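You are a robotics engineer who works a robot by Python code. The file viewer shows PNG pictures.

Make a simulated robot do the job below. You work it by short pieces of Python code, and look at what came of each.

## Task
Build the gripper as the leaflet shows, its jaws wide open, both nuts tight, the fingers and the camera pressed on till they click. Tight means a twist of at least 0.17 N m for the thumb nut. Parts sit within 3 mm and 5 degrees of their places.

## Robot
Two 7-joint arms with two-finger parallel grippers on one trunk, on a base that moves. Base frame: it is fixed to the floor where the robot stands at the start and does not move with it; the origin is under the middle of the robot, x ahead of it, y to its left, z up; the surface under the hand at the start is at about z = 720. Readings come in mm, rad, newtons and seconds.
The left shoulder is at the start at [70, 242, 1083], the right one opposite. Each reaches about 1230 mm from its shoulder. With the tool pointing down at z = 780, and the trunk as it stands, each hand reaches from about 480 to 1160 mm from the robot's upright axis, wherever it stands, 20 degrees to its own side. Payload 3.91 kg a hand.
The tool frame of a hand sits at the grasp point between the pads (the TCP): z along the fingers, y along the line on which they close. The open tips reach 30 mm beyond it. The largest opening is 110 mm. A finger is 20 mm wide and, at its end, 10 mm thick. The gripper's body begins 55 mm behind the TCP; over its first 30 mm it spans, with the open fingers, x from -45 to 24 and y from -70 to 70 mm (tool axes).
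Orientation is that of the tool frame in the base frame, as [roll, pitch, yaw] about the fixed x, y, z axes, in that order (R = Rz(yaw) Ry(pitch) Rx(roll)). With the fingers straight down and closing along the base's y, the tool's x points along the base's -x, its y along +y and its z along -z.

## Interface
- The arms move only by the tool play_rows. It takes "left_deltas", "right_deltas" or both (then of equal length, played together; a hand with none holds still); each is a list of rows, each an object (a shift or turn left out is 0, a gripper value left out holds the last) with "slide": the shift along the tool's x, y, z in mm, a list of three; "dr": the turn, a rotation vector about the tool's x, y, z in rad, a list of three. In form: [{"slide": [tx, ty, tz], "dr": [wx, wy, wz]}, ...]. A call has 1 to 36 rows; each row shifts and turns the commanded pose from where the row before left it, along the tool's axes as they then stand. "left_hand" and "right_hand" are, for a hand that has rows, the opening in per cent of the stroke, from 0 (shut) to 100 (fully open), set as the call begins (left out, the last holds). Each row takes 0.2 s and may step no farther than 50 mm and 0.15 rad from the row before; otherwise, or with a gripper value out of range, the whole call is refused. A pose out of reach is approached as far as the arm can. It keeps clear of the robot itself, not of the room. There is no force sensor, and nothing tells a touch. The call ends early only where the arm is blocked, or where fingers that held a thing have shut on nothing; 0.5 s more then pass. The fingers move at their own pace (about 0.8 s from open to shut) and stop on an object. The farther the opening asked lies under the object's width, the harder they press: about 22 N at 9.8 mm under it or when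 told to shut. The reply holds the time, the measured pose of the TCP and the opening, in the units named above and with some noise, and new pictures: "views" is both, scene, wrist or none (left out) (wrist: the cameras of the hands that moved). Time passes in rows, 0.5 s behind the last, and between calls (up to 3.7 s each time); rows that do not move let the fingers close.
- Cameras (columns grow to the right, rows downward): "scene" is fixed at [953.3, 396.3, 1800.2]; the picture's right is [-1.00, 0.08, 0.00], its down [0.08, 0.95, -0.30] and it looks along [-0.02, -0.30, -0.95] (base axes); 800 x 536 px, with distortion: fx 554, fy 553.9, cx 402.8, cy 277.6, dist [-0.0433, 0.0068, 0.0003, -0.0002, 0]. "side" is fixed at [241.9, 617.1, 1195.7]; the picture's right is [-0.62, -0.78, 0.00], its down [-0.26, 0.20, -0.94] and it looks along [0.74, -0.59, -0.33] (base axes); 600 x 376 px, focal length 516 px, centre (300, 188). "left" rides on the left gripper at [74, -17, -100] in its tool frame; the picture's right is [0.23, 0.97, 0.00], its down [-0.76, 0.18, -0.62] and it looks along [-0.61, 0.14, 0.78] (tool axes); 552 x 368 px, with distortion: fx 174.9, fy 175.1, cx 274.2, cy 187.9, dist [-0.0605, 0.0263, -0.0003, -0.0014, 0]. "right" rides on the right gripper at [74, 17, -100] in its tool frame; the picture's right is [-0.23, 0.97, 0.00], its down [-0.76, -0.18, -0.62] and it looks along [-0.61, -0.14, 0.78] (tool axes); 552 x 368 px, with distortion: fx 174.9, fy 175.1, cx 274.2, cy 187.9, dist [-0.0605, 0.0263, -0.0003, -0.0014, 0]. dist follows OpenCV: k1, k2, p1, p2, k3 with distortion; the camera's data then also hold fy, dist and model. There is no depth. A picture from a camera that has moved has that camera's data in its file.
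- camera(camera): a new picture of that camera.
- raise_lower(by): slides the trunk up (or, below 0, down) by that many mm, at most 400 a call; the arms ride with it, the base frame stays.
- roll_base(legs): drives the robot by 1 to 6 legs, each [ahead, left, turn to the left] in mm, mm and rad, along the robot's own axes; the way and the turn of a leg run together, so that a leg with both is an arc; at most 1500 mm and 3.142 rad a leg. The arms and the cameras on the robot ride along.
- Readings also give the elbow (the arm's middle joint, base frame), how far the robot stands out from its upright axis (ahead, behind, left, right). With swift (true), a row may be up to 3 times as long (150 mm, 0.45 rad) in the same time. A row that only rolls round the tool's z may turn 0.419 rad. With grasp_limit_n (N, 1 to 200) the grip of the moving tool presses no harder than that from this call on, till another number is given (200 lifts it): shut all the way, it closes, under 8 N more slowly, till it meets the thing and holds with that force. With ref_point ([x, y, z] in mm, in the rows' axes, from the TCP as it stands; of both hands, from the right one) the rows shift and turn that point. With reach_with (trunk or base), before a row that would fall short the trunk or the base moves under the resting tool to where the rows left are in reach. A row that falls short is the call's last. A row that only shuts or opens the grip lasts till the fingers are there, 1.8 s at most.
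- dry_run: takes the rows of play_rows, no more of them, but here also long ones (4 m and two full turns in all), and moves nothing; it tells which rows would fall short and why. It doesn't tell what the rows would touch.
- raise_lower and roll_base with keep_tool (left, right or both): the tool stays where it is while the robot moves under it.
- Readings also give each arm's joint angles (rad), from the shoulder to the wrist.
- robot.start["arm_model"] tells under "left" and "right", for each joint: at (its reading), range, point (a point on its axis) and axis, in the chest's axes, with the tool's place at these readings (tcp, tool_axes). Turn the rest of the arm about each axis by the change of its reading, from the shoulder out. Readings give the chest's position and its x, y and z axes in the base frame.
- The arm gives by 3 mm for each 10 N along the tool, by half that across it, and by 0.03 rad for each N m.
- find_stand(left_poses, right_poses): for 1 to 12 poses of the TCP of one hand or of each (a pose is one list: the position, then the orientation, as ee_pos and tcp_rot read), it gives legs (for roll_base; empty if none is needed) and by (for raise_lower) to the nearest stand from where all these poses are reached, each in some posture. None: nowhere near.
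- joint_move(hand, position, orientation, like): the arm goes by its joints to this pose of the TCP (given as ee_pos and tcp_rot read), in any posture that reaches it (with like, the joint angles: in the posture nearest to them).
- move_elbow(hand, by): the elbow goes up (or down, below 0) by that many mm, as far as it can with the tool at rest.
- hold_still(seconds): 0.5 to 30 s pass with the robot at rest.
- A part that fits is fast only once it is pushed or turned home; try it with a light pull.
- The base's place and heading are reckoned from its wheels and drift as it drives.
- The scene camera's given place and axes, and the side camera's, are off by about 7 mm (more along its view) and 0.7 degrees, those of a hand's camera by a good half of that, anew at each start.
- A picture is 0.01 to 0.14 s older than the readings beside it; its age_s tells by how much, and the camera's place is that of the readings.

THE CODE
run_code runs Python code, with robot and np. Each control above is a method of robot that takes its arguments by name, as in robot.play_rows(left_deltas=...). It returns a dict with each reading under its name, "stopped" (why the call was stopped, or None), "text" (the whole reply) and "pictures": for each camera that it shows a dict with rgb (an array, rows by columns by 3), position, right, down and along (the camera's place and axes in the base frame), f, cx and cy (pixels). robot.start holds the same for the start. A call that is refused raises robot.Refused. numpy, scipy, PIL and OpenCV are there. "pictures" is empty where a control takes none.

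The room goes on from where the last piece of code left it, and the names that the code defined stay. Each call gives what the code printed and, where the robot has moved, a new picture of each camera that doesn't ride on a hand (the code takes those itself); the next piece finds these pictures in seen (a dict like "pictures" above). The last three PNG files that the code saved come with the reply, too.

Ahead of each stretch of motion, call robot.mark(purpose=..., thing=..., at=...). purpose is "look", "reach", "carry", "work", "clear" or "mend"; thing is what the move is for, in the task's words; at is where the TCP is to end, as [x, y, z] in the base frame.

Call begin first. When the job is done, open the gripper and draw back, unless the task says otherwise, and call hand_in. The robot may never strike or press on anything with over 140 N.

Request:
begin()

```text
The code runs in /workdir/runs/start0.
time_s: 0.0
left_ee_pos: [769.8, 457.2, 1103.1]
left_tcp_rot: [-3.141, -0.003, -3.142]
left_gripper_width: 109.9
left_joint angles: [1.52, 1.037, -1.079, 1.672, 1.585, -2.012, 0.63]
left_elbow: [371.7, 694.5, 1084.1]
right_ee_pos: [727.3, -208.9, 1062.1]
right_tcp_rot: [-3.141, 0.001, 3.142]
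right_gripper_width: 110.0
right_joint angles: [1.424, 0.77, -1.033, 1.892, -1.543, 2.012, -2.042]
right_elbow: [477.4, -595.4, 1042.6]
trunk travel left (down, up): [-528.0, 412.0]
robot x, y, heading: [-0.2, -1.9, 0.005]
stands out: [837.0, 270.0, 786.0, 690.0]
chest position: [11.1, 1.3, 1081.1]
chest axes: [[1.0, 0.0, -0.0096], [0.0, 1.0, -0.0013], [0.0096, 0.0013, 1.0]]
at 0 s; pictures: scene, side
```

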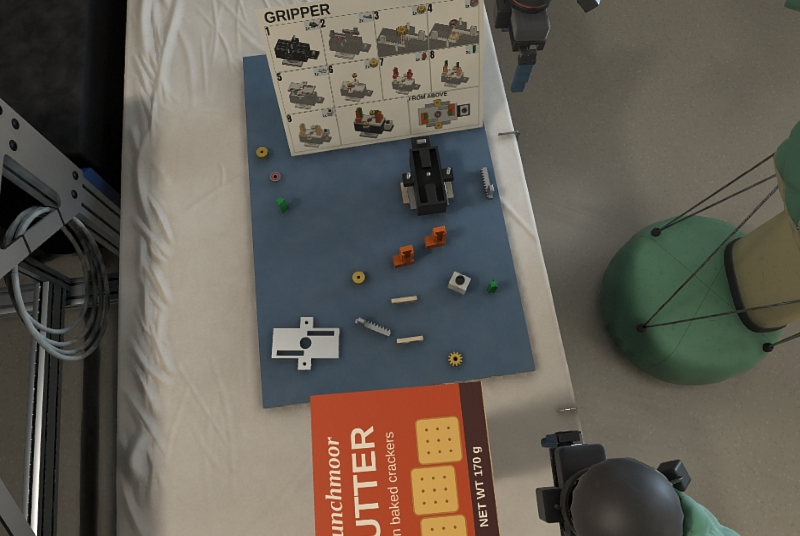

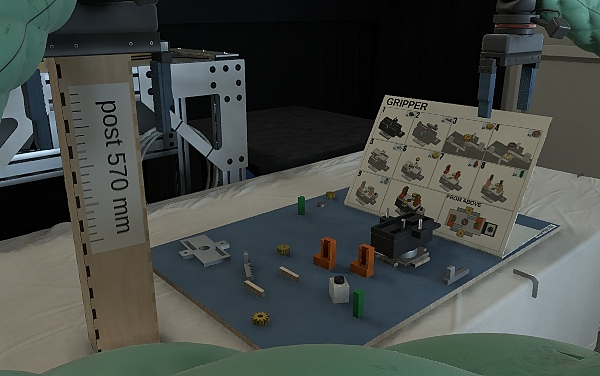

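```python
from PIL import Image
import cv2, os
print(os.getcwd())
print(robot.start.keys())
print(robot.start['text'])
print(robot.start['arm_model'])
P={}
for c in ['scene','side','left','right']:
    r=robot.camera(camera=c)
    P[c]=r['pictures'][c]
    print(c,{k:v for k,v in P[c].items() if k!='rgb'})
    Image.fromarray(P[c]['rgb']).save(f'{c}0.png')
def crop(rgb,x0,y0,x1,y1,s,name):
    im=Image.fromarray(rgb).crop((x0,y0,x1,y1)).resize((int((x1-x0)*s),int((y1-y0)*s)),Image.BICUBIC)
    im.save(name)
crop(P['scene']['rgb'],250,0,500,165,6,'leaf.png')
```

```text
/workdir/runs/start0
dict_keys(['stopped', 'text', 'time_s', 'left_ee_pos', 'left_tcp_rot', 'left_gripper_width', 'left_joint angles', 'left_elbow', 'right_ee_pos', 'right_tcp_rot', 'right_gripper_width', 'right_joint angles', 'right_elbow', 'trunk travel left (down, up)', 'robot x, y, heading', 'stands out', 'chest position', 'chest axes', 'pictures', 'arm_model'])
time_s: 0.0
left_ee_pos: [769.8, 457.2, 1103.1]
left_tcp_rot: [-3.141, -0.003, -3.142]
left_gripper_width: 109.9
left_joint angles: [1.52, 1.037, -1.079, 1.672, 1.585, -2.012, 0.63]
left_elbow: [371.7, 694.5, 1084.1]
right_ee_pos: [727.3, -208.9, 1062.1]
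right_tcp_rot: [-3.141, 0.001, 3.142]
right_gripper_width: 110.0
right_joint angles: [1.424, 0.77, -1.033, 1.892, -1.543, 2.012, -2.042]
right_elbow: [477.4, -595.4, 1042.6]
trunk travel left (down, up): [-528.0, 412.0]
robot x, y, heading: [-0.2, -1.9, 0.005]
stands out: [837.0, 270.0, 786.0, 690.0]
chest position: [11.1, 1.3, 1081.1]
chest axes: [[1.0, 0.0, -0.0096], [0.0, 1.0, -0.0013], [0.0096, 0.0013, 1.0]]
{'left': {'at': [1.52036, 1.03742, -1.07879, 1.67255, 1.58511, -2.01324, 0.63094], 'range': [[-1.15192, 2.96706], [-0.40143, 2.56563], [-2.56563, 2.56563], [0.03491, 2.51327], [-2.86234, 2.86234], [-2.00713, 2.00713], [-3.00197, 3.00197]], 'point': [[59.6, 154.5, 1.5], [59.6, 241.1, 1.6], [142.0, 380.8, -1.5], [363.2, 690.1, 7.4], [500.2, 634.9, 78.6], [745.3, 453.7, 228.0], [746.3, 453.8, 173.0]], 'axis': [[0.0, -1.0, -0.0013], [0.0408, -0.0013, 0.9992], [-0.5081, -0.8611, 0.0196], [0.3704, -0.239, -0.8976], [-0.7219, 0.5339, -0.4401], [-0.5897, -0.8075, -0.0123], [-0.0181, -0.0021, 0.9998]], 'slides': [False, False, False, False, False, False, False], 'tcp': [748.7, 454.1, 38.0], 'tool_axes': [[-0.9998, 0.0, -0.0181], [-0.0001, 1.0, 0.0021], [0.0181, 0.0021, -0.9998]]}, 'right': {'at': [1.42454, 0.76899, -1.03306, 1.89229, -1.5427, 2.01306, -2.04238], 'range': [[-1.15192, 2.96706], [-0.40143, 2.56563], [-2.56563, 2.56563], [0.03491, 2.51327], [-2.86234, 2.86234], [-2.00713, 2.00713], [-3.00197, 3.00197]], 'point': [[59.6, -157.3, 1.1], [59.6, -243.9, 1.0], [175.1, -356.7, -15.0], [469.1, -597.0, -36.6], [566.3, -485.7, 34.7], [702.9, -212.5, 182.8], [703.9, -212.5, 127.8]], 'axis': [[0.0, -1.0, -0.0013], [-0.1362, 0.0013, -0.9907], [0.7119, -0.6953, -0.0988], [-0.2359, -0.3693, 0.8989], [0.4025, 0.8048, 0.4363], [-0.8908, 0.4542, -0.0159], [0.0184, 0.0011, -0.9998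]], 'slides': [False, False, False, False, False, False, False], 'tcp': [706.4, -212.3, -7.2], 'tool_axes': [[-0.9998, -0.0001, -0.0184], [-0.0001, 1.0, 0.0011], [0.0184, 0.0011, -0.9998]]}}
scene {'position': array([ 953.3,  396.3, 1800.2]), 'right': array([-0.9966,  0.082 ,  0.    ]), 'down': array([ 0.0781,  0.9498, -0.3031]), 'along': array([-0.0249, -0.3021, -0.953 ]), 'f': 554.0, 'cx': 402.8, 'cy': 277.6, 'fy': 553.9, 'dist': array([-0.0433,  0.0068,  0.0003, -0.0002,  0.    ]), 'model': 'radial', 'age_s': 0.104}
side {'position': array([ 241.9,  617.1, 1195.7]), 'right': array([-0.6212, -0.7836,  0.    ]), 'down': array([-0.2563,  0.2032, -0.945 ]), 'along': array([ 0.7405, -0.5871, -0.3271]), 'f': 516.5, 'cx': 300.0, 'cy': 188.0, 'age_s': 0.094}
left {'position': array([ 695.9,  440.4, 1205.2]), 'right': array([-2.271e-01,  9.738e-01, -3.000e-04]), 'down': array([0.7616, 0.1778, 0.6231]), 'along': array([ 0.607 ,  0.1412, -0.7821]), 'f': 174.9, 'cx': 274.2, 'cy': 187.9, 'fy': 175.1, 'dist': array([-0.0605,  0.0263, -0.0003, -0.0014,  0.    ]), 'model': 'radial', 'age_s': 0.1}
right {'position': array([ 653.8, -193.3, 1161.8]), 'right': array([ 0.2279,  0.9737, -0.0013]), 'down': array([ 0.762 , -0.1775,  0.6227]), 'along': array([ 0.6061, -0.1428, -0.7824]), 'f': 174.9, 'cx': 274.2, 'cy': 187.9, 'fy': 175.1, 'dist': array([-0.0605,  0.0263, -0.0003, -0.0014,  0.    ]), 'model': 'radial', 'age_s': 0.108}
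at 0 s; pictures: left0.png, right0.png, leaf.png
```

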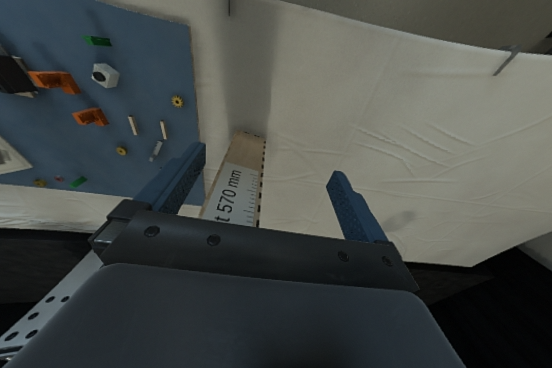

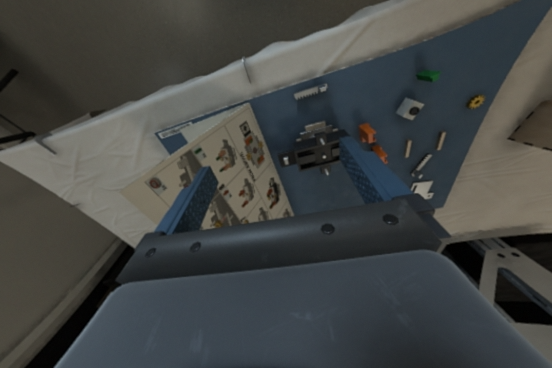

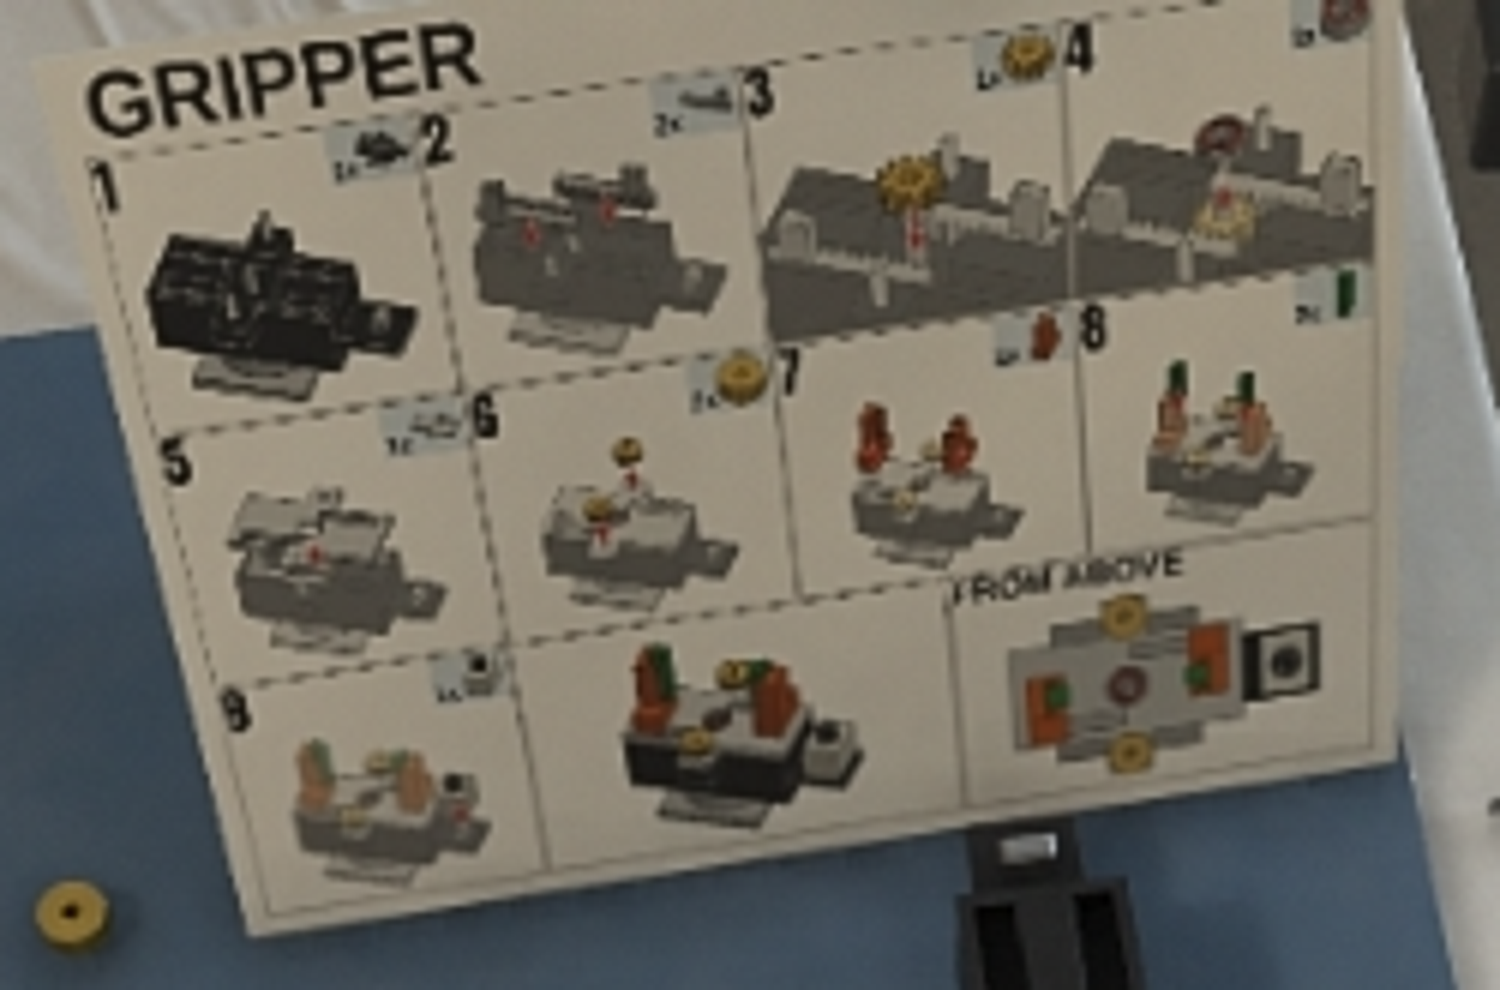

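```python
def avg(c,n=8):
    a=[];
    for i in range(n):
        p=robot.camera(camera=c)['pictures'][c]; a.append(p['rgb'].astype(float))
    q=dict(p); q['rgb']=np.clip(np.mean(a,0),0,255).astype(np.uint8); q['f32']=np.mean(a,0)
    return q
def crop(rgb,x0,y0,x1,y1,s,name,gain=1.0,gamma=1.0):
    a=np.asarray(rgb,dtype=np.float32)[y0:y1,x0:x1]
    a=cv2.resize(a,None,fx=s,fy=s,interpolation=cv2.INTER_CUBIC)
    a=255*np.clip(a*gain/255,0,1)**gamma
    Image.fromarray(a.astype(np.uint8)).save(name)
S0=avg('scene',12); D0=avg('side',12)
crop(S0['f32'],240,125,540,390,5,'a.png',1.3,0.8)
crop(D0['f32'],340,85,560,265,7,'b.png',1.6,0.9)
crop(D0['f32'],160,180,480,340,5,'c.png',1.6,0.8)
print(robot.camera(camera='side')['text'])
```

```text
taken
at 0 s; pictures: a.png, b.png, c.png
```

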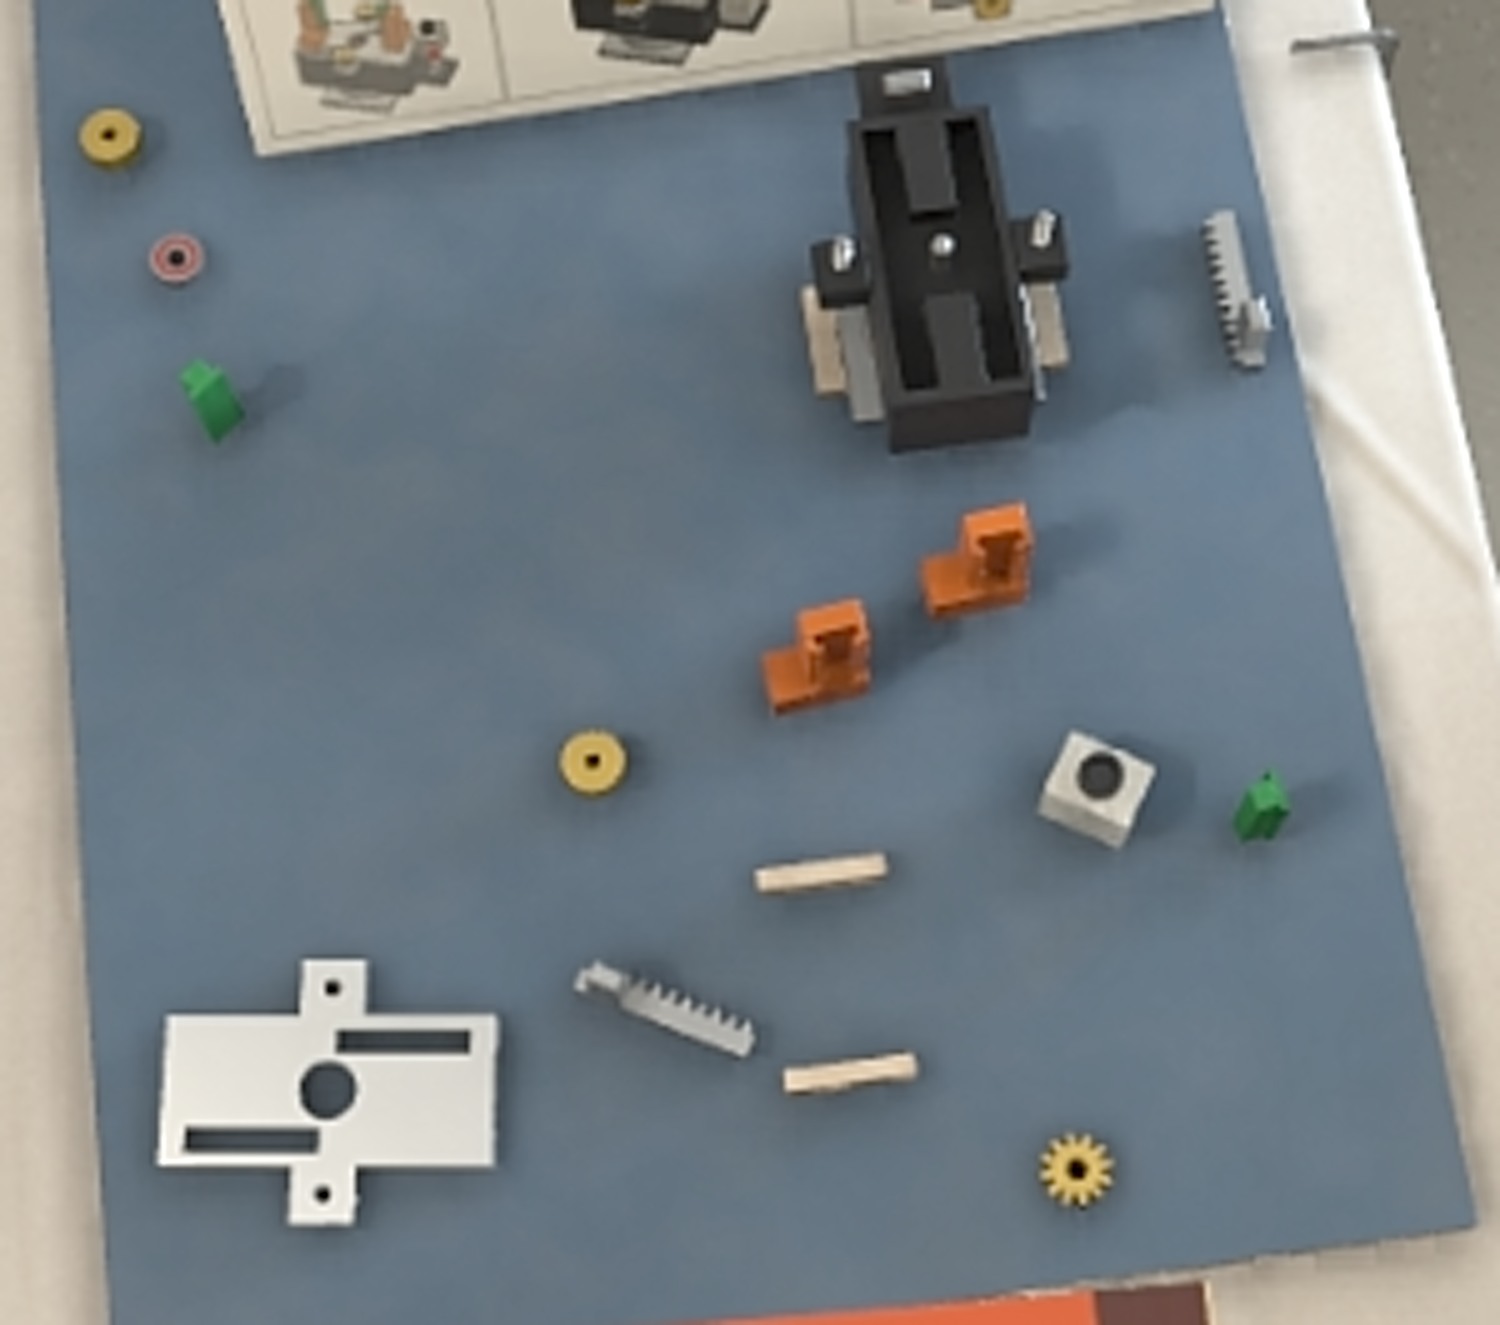

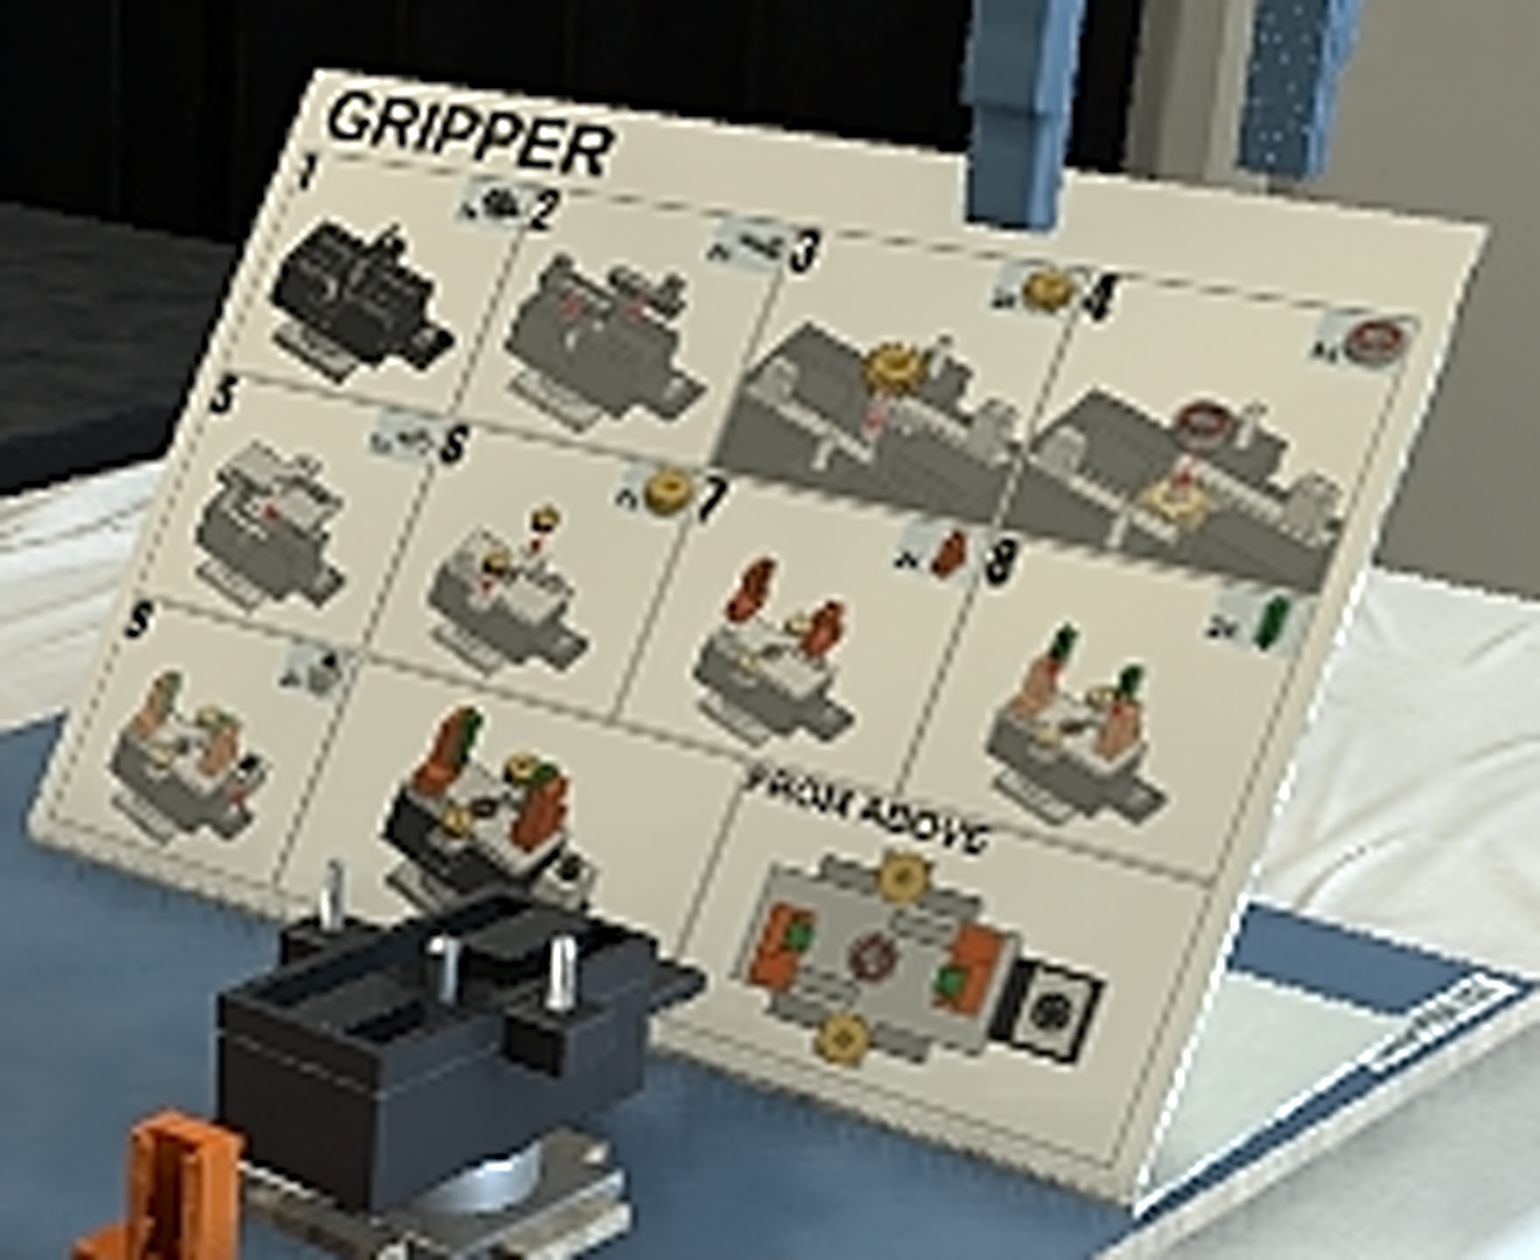

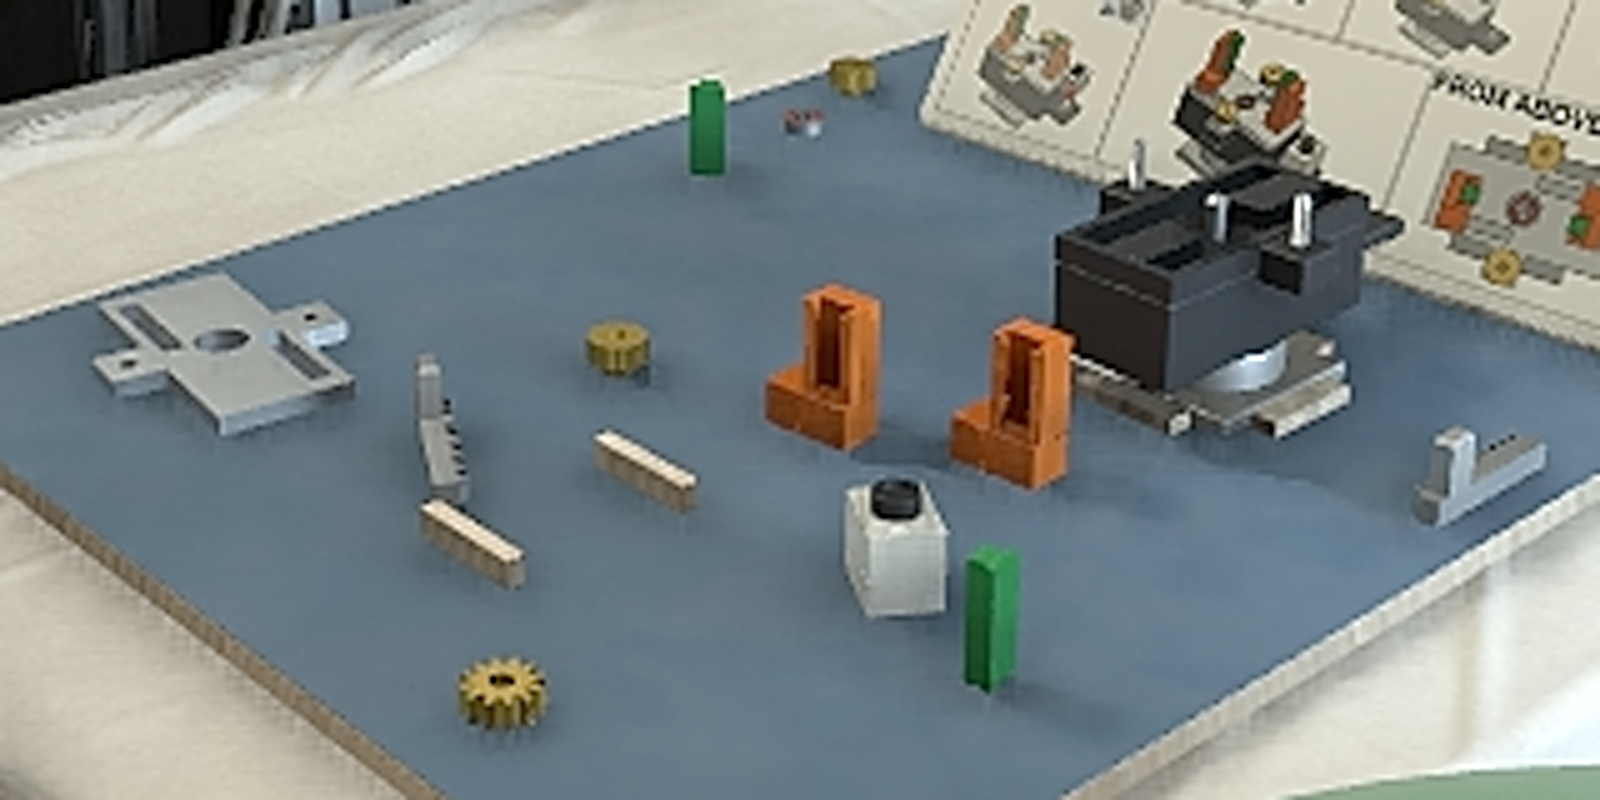

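```python
from scipy.spatial.transform import Rotation as Rot
from scipy.optimize import least_squares
np.set_printoptions(precision=2,suppress=True,linewidth=160)
def Kof(p): return np.array([[p['f'],0,p['cx']],[0,p.get('fy',p['f']),p['cy']],[0,0,1.]])
def dist(p): return np.array(p.get('dist',np.zeros(5)),float)
def Rof(p):
    R=np.array([p['right'],p['down'],p['along']],float).T
    u,s,vt=np.linalg.svd(R); return u@vt
def ray(p,uv):
    n=cv2.undistortPointsIter(np.array(uv,float).reshape(-1,1,2),Kof(p),dist(p),None,None,(3,50,1e-9)).reshape(-1,2)
    d=(Rof(p)@np.c_[n,np.ones(len(n))].T).T
    return d/np.linalg.norm(d,axis=1)[:,None]
def onz(p,uv,z):
    d=ray(p,uv); o=np.array(p['position']); 
    r=o+d*((z-o[2])/d[:,2])[:,None]
    return r[0] if np.ndim(uv)==1 else r
def proj(p,X):
    X=np.array(X,float); one=X.ndim==1
    Xc=(X.reshape(-1,3)-p['position'])@Rof(p)
    x=Xc[:,0]/Xc[:,2]; y=Xc[:,1]/Xc[:,2]; k1,k2,p1,p2,k3=dist(p); r2=x*x+y*y
    f=1+k1*r2+k2*r2**2+k3*r2**3
    xd=x*f+2*p1*x*y+p2*(r2+2*x*x); yd=y*f+p1*(r2+2*y*y)+2*p2*x*y
    r=np.c_[p['f']*xd+p['cx'],p.get('fy',p['f'])*yd+p['cy']]
    return r[0] if one else r
def tri(*obs):
    A=np.zeros((3,3)); b=np.zeros(3)
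    for p,uv in obs:
        d=ray(p,uv)[0]; M=np.eye(3)-np.outer(d,d); A+=M; b+=M@p['position']
    X=np.linalg.solve(A,b)
    return X,[np.round(proj(p,X)-uv,2) for p,uv in obs]
sa=lambda x,y:(240+(x+.5)/5-.5,125+(y+.5)/5-.5)
sc=lambda x,y:(160+(x+.5)/5-.5,180+(y+.5)/5-.5)
pairs={'gear':((1077,1169),(503,682)),'nutA':((593,761),(619,333)),'nutB':((109,133),(853,63)),'bear':((176,257),(803,116)),
'cam':((1101,773),(897,488)),'hole1':((333,987),(310,317)),'hole2':((323,1194),(130,363)),'holeC':((328,1090),(222,339)),
'studL':((843,243),(1138,143)),'studR':((1046,218),(1303,197)),'shaft':((943,243),(1217,198)),'padA':((1270,790),(993,555)),'padB':((200,373),(707,85)),
'leafBL':((257,155),(922,125)),'woodA1':((760,880),(602,437)),'woodA2':((885,863),(690,478))}
for k,(a,b) in pairs.items():
    print(k,*tri((S0,sa(*a)),(D0,sc(*b))))
print('leaf TL',tri((S0,(255.5,10)),(D0,(340+315/7,85+70/7))))
print('leaf BR',tri((S0,(483,126.5)),(D0,(340+1135/7,85+1212/7))))
print('mat corners',onz(S0,[(243,57),(263,407),(535,370)],732))
print('post',onz(D0,[(98,352),(160,341)],720), onz(P['left'],[(235,132),(266,137)],720))
print('box',onz(S0,[(311,395),(481,381)],1300),onz(S0,[(311,395),(481,381)],1340))
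```

```text
gear [837.51 228.14 734.83] [array([ 0.38, -1.01]), array([-1.28,  0.36])]
nutA [1014.38   49.42  737.94] [array([ 0.24, -0.54]), array([-0.56,  0.17])]
nutB [1210.76 -255.49  733.85] [array([-0.25,  0.5 ]), array([ 0.43, -0.16])]
bear [1183.62 -197.01  725.26] [array([-0.2 ,  0.41]), array([ 0.36, -0.13])]
cam [814.49  79.32 763.43] [array([ 0.2, -0.4]), array([-0.49,  0.17])]
hole1 [1123.04  131.64  729.09] [array([ 0.28, -0.73]), array([-0.72,  0.18])]
hole2 [1129.02  212.81  729.94] [array([ 0.42, -1.23]), array([-1.23,  0.26])]
holeC [1125.93  172.38  729.79] [array([ 0.39, -1.07]), array([-1.06,  0.24])]
studL [ 899.56 -132.28  813.09] [array([-0.28,  0.49]), array([ 0.51, -0.21])]
studR [ 817.99 -135.91  814.91] [array([-0.3 ,  0.47]), array([ 0.54, -0.23])]
shaft [ 858.88 -135.05  801.49] [array([-0.34,  0.56]), array([ 0.61, -0.26])]
padA [751.37  95.06 772.4 ] [array([ 0.02, -0.04]), array([-0.05,  0.02])]
padB [1165.93 -120.3   764.83] [array([-0.3 ,  0.63]), array([ 0.55, -0.19])]
leafBL [1148.78 -248.24  718.59] [array([-0.2 ,  0.39]), array([ 0.35, -0.13])]
woodA1 [951.31 103.9  734.5 ] [array([ 0.15, -0.35]), array([-0.38,  0.11])]
woodA2 [900.99 101.53 737.68] [array([ 0.23, -0.52]), array([-0.59,  0.18])]
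leaf TL (array([1162.6 , -399.29,  985.63]), [array([-0.79,  1.49]), array([ 1.06, -0.55])])
leaf BR (array([ 719.07, -281.09,  725.66]), [array([-0.72,  1.01]), array([ 1.28, -0.55])])
mat corners [[1254.27 -514.18  732.  ]
 [1210.05  292.05  732.  ]
 [ 686.69  264.92  732.  ]]
post [[926.15 453.19 720.  ]
 [894.68 370.65 720.  ]] [[899.93 373.36 720.  ]
 [894.78 462.32 720.  ]]
box [[1030.66  340.34 1300.  ]
 [ 878.36  340.42 1300.  ]] [[1024.47  344.81 1340.  ]
 [ 884.35  344.89 1340.  ]]
at 0 s; pictures: none, as the robot has not moved
```

```python
r=robot.camera(camera='right'); print(r.keys())
AM=robot.start['arm_model']
def fk(hand,q,chest_p,chest_ax):
    m=AM[hand]; R=np.eye(3); t=np.zeros(3); pts=[]
    for i in range(7):
        p=np.array(m['point'][i]); a=np.array(m['axis'][i]); a=a/np.linalg.norm(a)
        pts.append(R@p+t)
        Ri=Rot.from_rotvec(a*(q[i]-m['at'][i])).as_matrix()
        t=R@(p-Ri@p)+t; R=R@Ri
    pts.append(R@np.array(m['tcp'])+t)
    C=np.array(chest_ax).T
    return (C@np.array(pts).T).T+chest_p, C@R@np.array(m['tool_axes']).T
s=robot.start
print(fk('right',s['right_joint angles'],s['chest position'],s['chest axes']))
pi=np.pi
poses=[[1211,-255,752,pi,0,pi],[1211,-255,850,pi,0,pi],[1184,-197,752,pi,0,pi],[1126,172,752,pi,0,pi],[838,228,755,pi,0,pi],[740,-120,770,pi,0,pi],[859,-135,950,pi,0,pi],[751,95,790,pi,0,pi]]
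print(robot.find_stand(right_poses=poses)['text'])
R0=avg('right',8); L0=avg('left',8)
crop(R0['f32'],140,30,552,260,3.7,'a.png',1.6,0.8)
crop(L0['f32'],0,0,412,260,3.7,'b.png',1.6,0.8)
```

```text
dict_keys(['stopped', 'text', 'taken', 'pictures'])
(array([[  70.71, -156.  , 1081.83],
       [  70.71, -242.6 , 1081.84],
       [ 185.93, -355.54, 1064.84],
       [ 479.47, -596.16, 1040.61],
       [ 577.54, -484.89, 1110.76],
       [ 716.  , -211.67, 1257.1 ],
       [ 716.48, -211.7 , 1202.09],
       [ 717.7 , -211.57, 1067.07]]), array([[-1.  ,  0.  ,  0.01],
       [ 0.  ,  1.  ,  0.  ],
       [-0.01,  0.  , -1.  ]]))
legs: [[300.0, 0.0, 0.0]]
by: 0.0
at 0 s; pictures: scene, side, a.png, b.png
```

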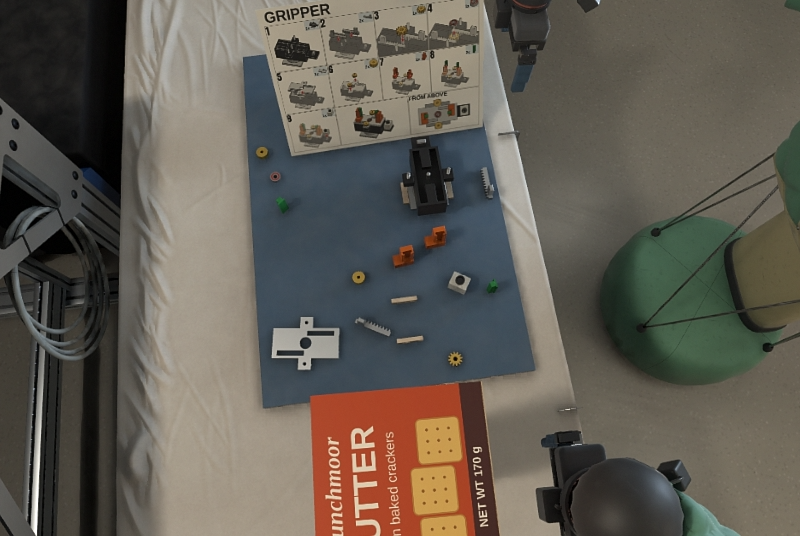

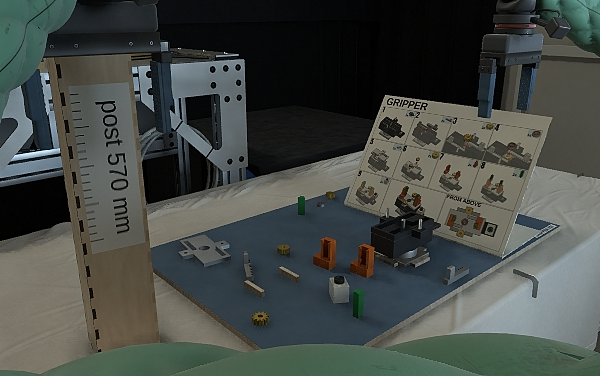

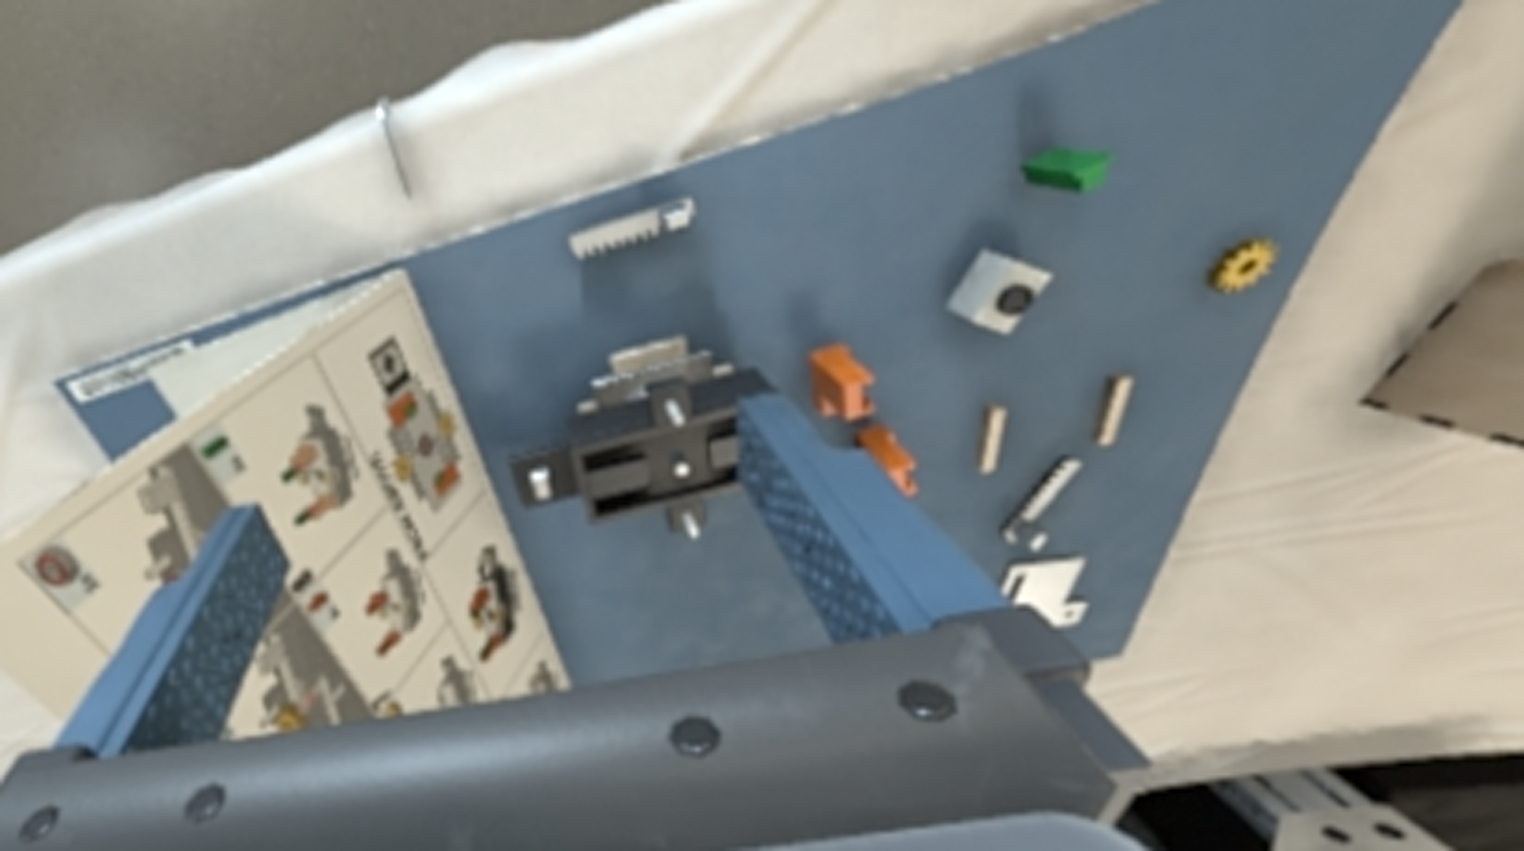

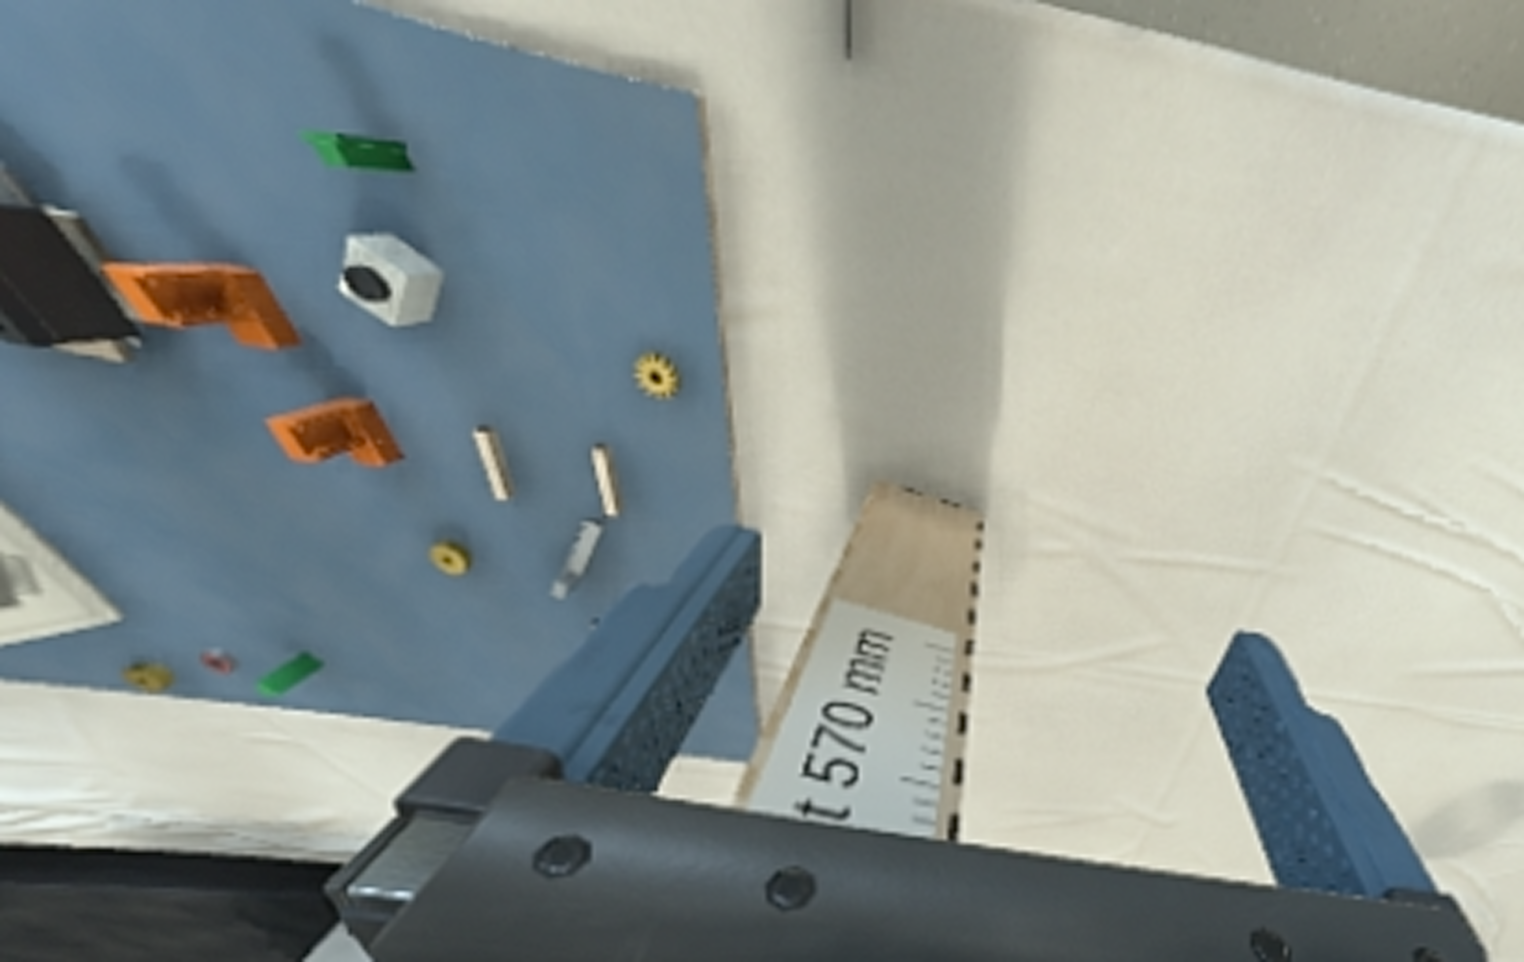

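```python
import time
t=time.time()
ps=[robot.camera(camera='right')['pictures']['right'] for i in range(20)]
print(time.time()-t)
print(np.array([p['position'] for p in ps])[:5], np.std([p['position'] for p in ps],0), np.std([p['along'] for p in ps],0)*1000)
print(np.std([p['rgb'].astype(float) for p in ps],0).mean())
ra=lambda x,y:(140+(x+.5)/3.7-.5,30+(y+.5)/3.7-.5)
la=lambda x,y:((x+.5)/3.7-.5,(y+.5)/3.7-.5)
obs=[]
for k,(a,b) in pairs.items():
    obs+= [('S',k,sa(*a)),('D',k,sc(*b))]
for k,v in {'gear':(1249,266),'cam':(1017,300),'studL':(695,535),'studR':(678,416),'shaft':(683,468),'woodA1':(988,472),'woodA2':(997,408),'padA':(1090,170)}.items(): obs.append(('R',k,ra(*v)))
for k,v in {'gear':(656,377),'cam':(362,284),'nutA':(448,559),'nutB':(143,677),'bear':(215,661),'leafBL':(122,620),'woodA1':(500,498),'woodA2':(482,428),'padA':(325,147),'padB':(270,686)}.items(): obs.append(('L',k,la(*v)))
cams={'S':S0,'D':D0,'R':R0,'L':L0}
def adj(p,d):
    q=dict(p); R=Rof(p)@Rot.from_rotvec(d[3:6]).as_matrix()
    q['position']=np.array(p['position'])+d[:3]; q['right'],q['down'],q['along']=R.T; return q
names=list(pairs)
X0=np.array([tri(*[(cams[c],uv) for c,n,uv in obs if n==k])[0] for k in names])
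def res(x):
    cs={c:adj(cams[c],x[6*i:6*i+6]) for i,c in enumerate('SDRL')}
    X=x[24:].reshape(-1,3); r=[]
    for c,n,uv in obs: r+=list((proj(cs[c],X[names.index(n)])-uv)/0.4)
    for i,c in enumerate('SDRL'):
        s=1 if c in 'SD' else 0.6
        r+=list(x[6*i:6*i+3]/(4.5*s))+list(x[6*i+3:6*i+6]/(0.007*s))
    return np.array(r)
o=least_squares(res,np.r_[np.zeros(24),X0.ravel()],loss='soft_l1')
print(o.cost); print(o.x[:24].reshape(4,6)*[1,1,1,57.3,57.3,57.3])
for n,X in zip(names,o.x[24:].reshape(-1,3)): print(n,X)
S1=adj(S0,o.x[:6]); D1=adj(D0,o.x[6:12]); R1=adj(R0,o.x[12:18]); L1=adj(L0,o.x[18:24])
crop(S0['f32'],390,130,510,225,12,'a.png',1.6,0.65)
crop(D0['f32'],362,200,482,295,12,'b.png',1.8,0.65)
```

```text
4.390037536621094
[[ 653.8 -193.3 1161.8]
 [ 653.8 -193.3 1161.8]
 [ 653.8 -193.3 1161.8]
 [ 653.8 -193.3 1161.8]
 [ 653.8 -193.3 1161.8]] [0. 0. 0.] [0. 0. 0.]
3.1453916927661543
23.685121894329576
[[  1.16  -2.45 -10.04   0.07  -0.1   -0.16]
 [  0.94   4.62   0.74   0.5   -0.05   0.01]
 [  1.37  -1.22  -0.05   0.08  -0.14   0.09]
 [ -2.84   0.75   1.44  -0.08   0.06  -0.04]]
gear [842.46 228.6  741.92]
nutA [1016.54   53.21  748.41]
nutB [1208.34 -244.86  748.61]
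bear [1181.55 -187.76  740.39]
cam [819.99  79.98 769.8 ]
hole1 [1122.93  135.18  740.94]
hole2 [1128.78  215.31  741.32]
holeC [1125.76  175.4   741.4 ]
studL [ 903.49 -126.73  823.18]
studR [ 822.74 -131.74  823.  ]
shaft [ 862.96 -129.61  810.93]
padA [757.64  94.87 777.28]
padB [1164.46 -111.62  777.67]
leafBL [1147.55 -237.91  734.8 ]
woodA1 [954.69 106.24 744.6 ]
woodA2 [905.08 102.99 743.57]
at 0 s; pictures: a.png, b.png
```

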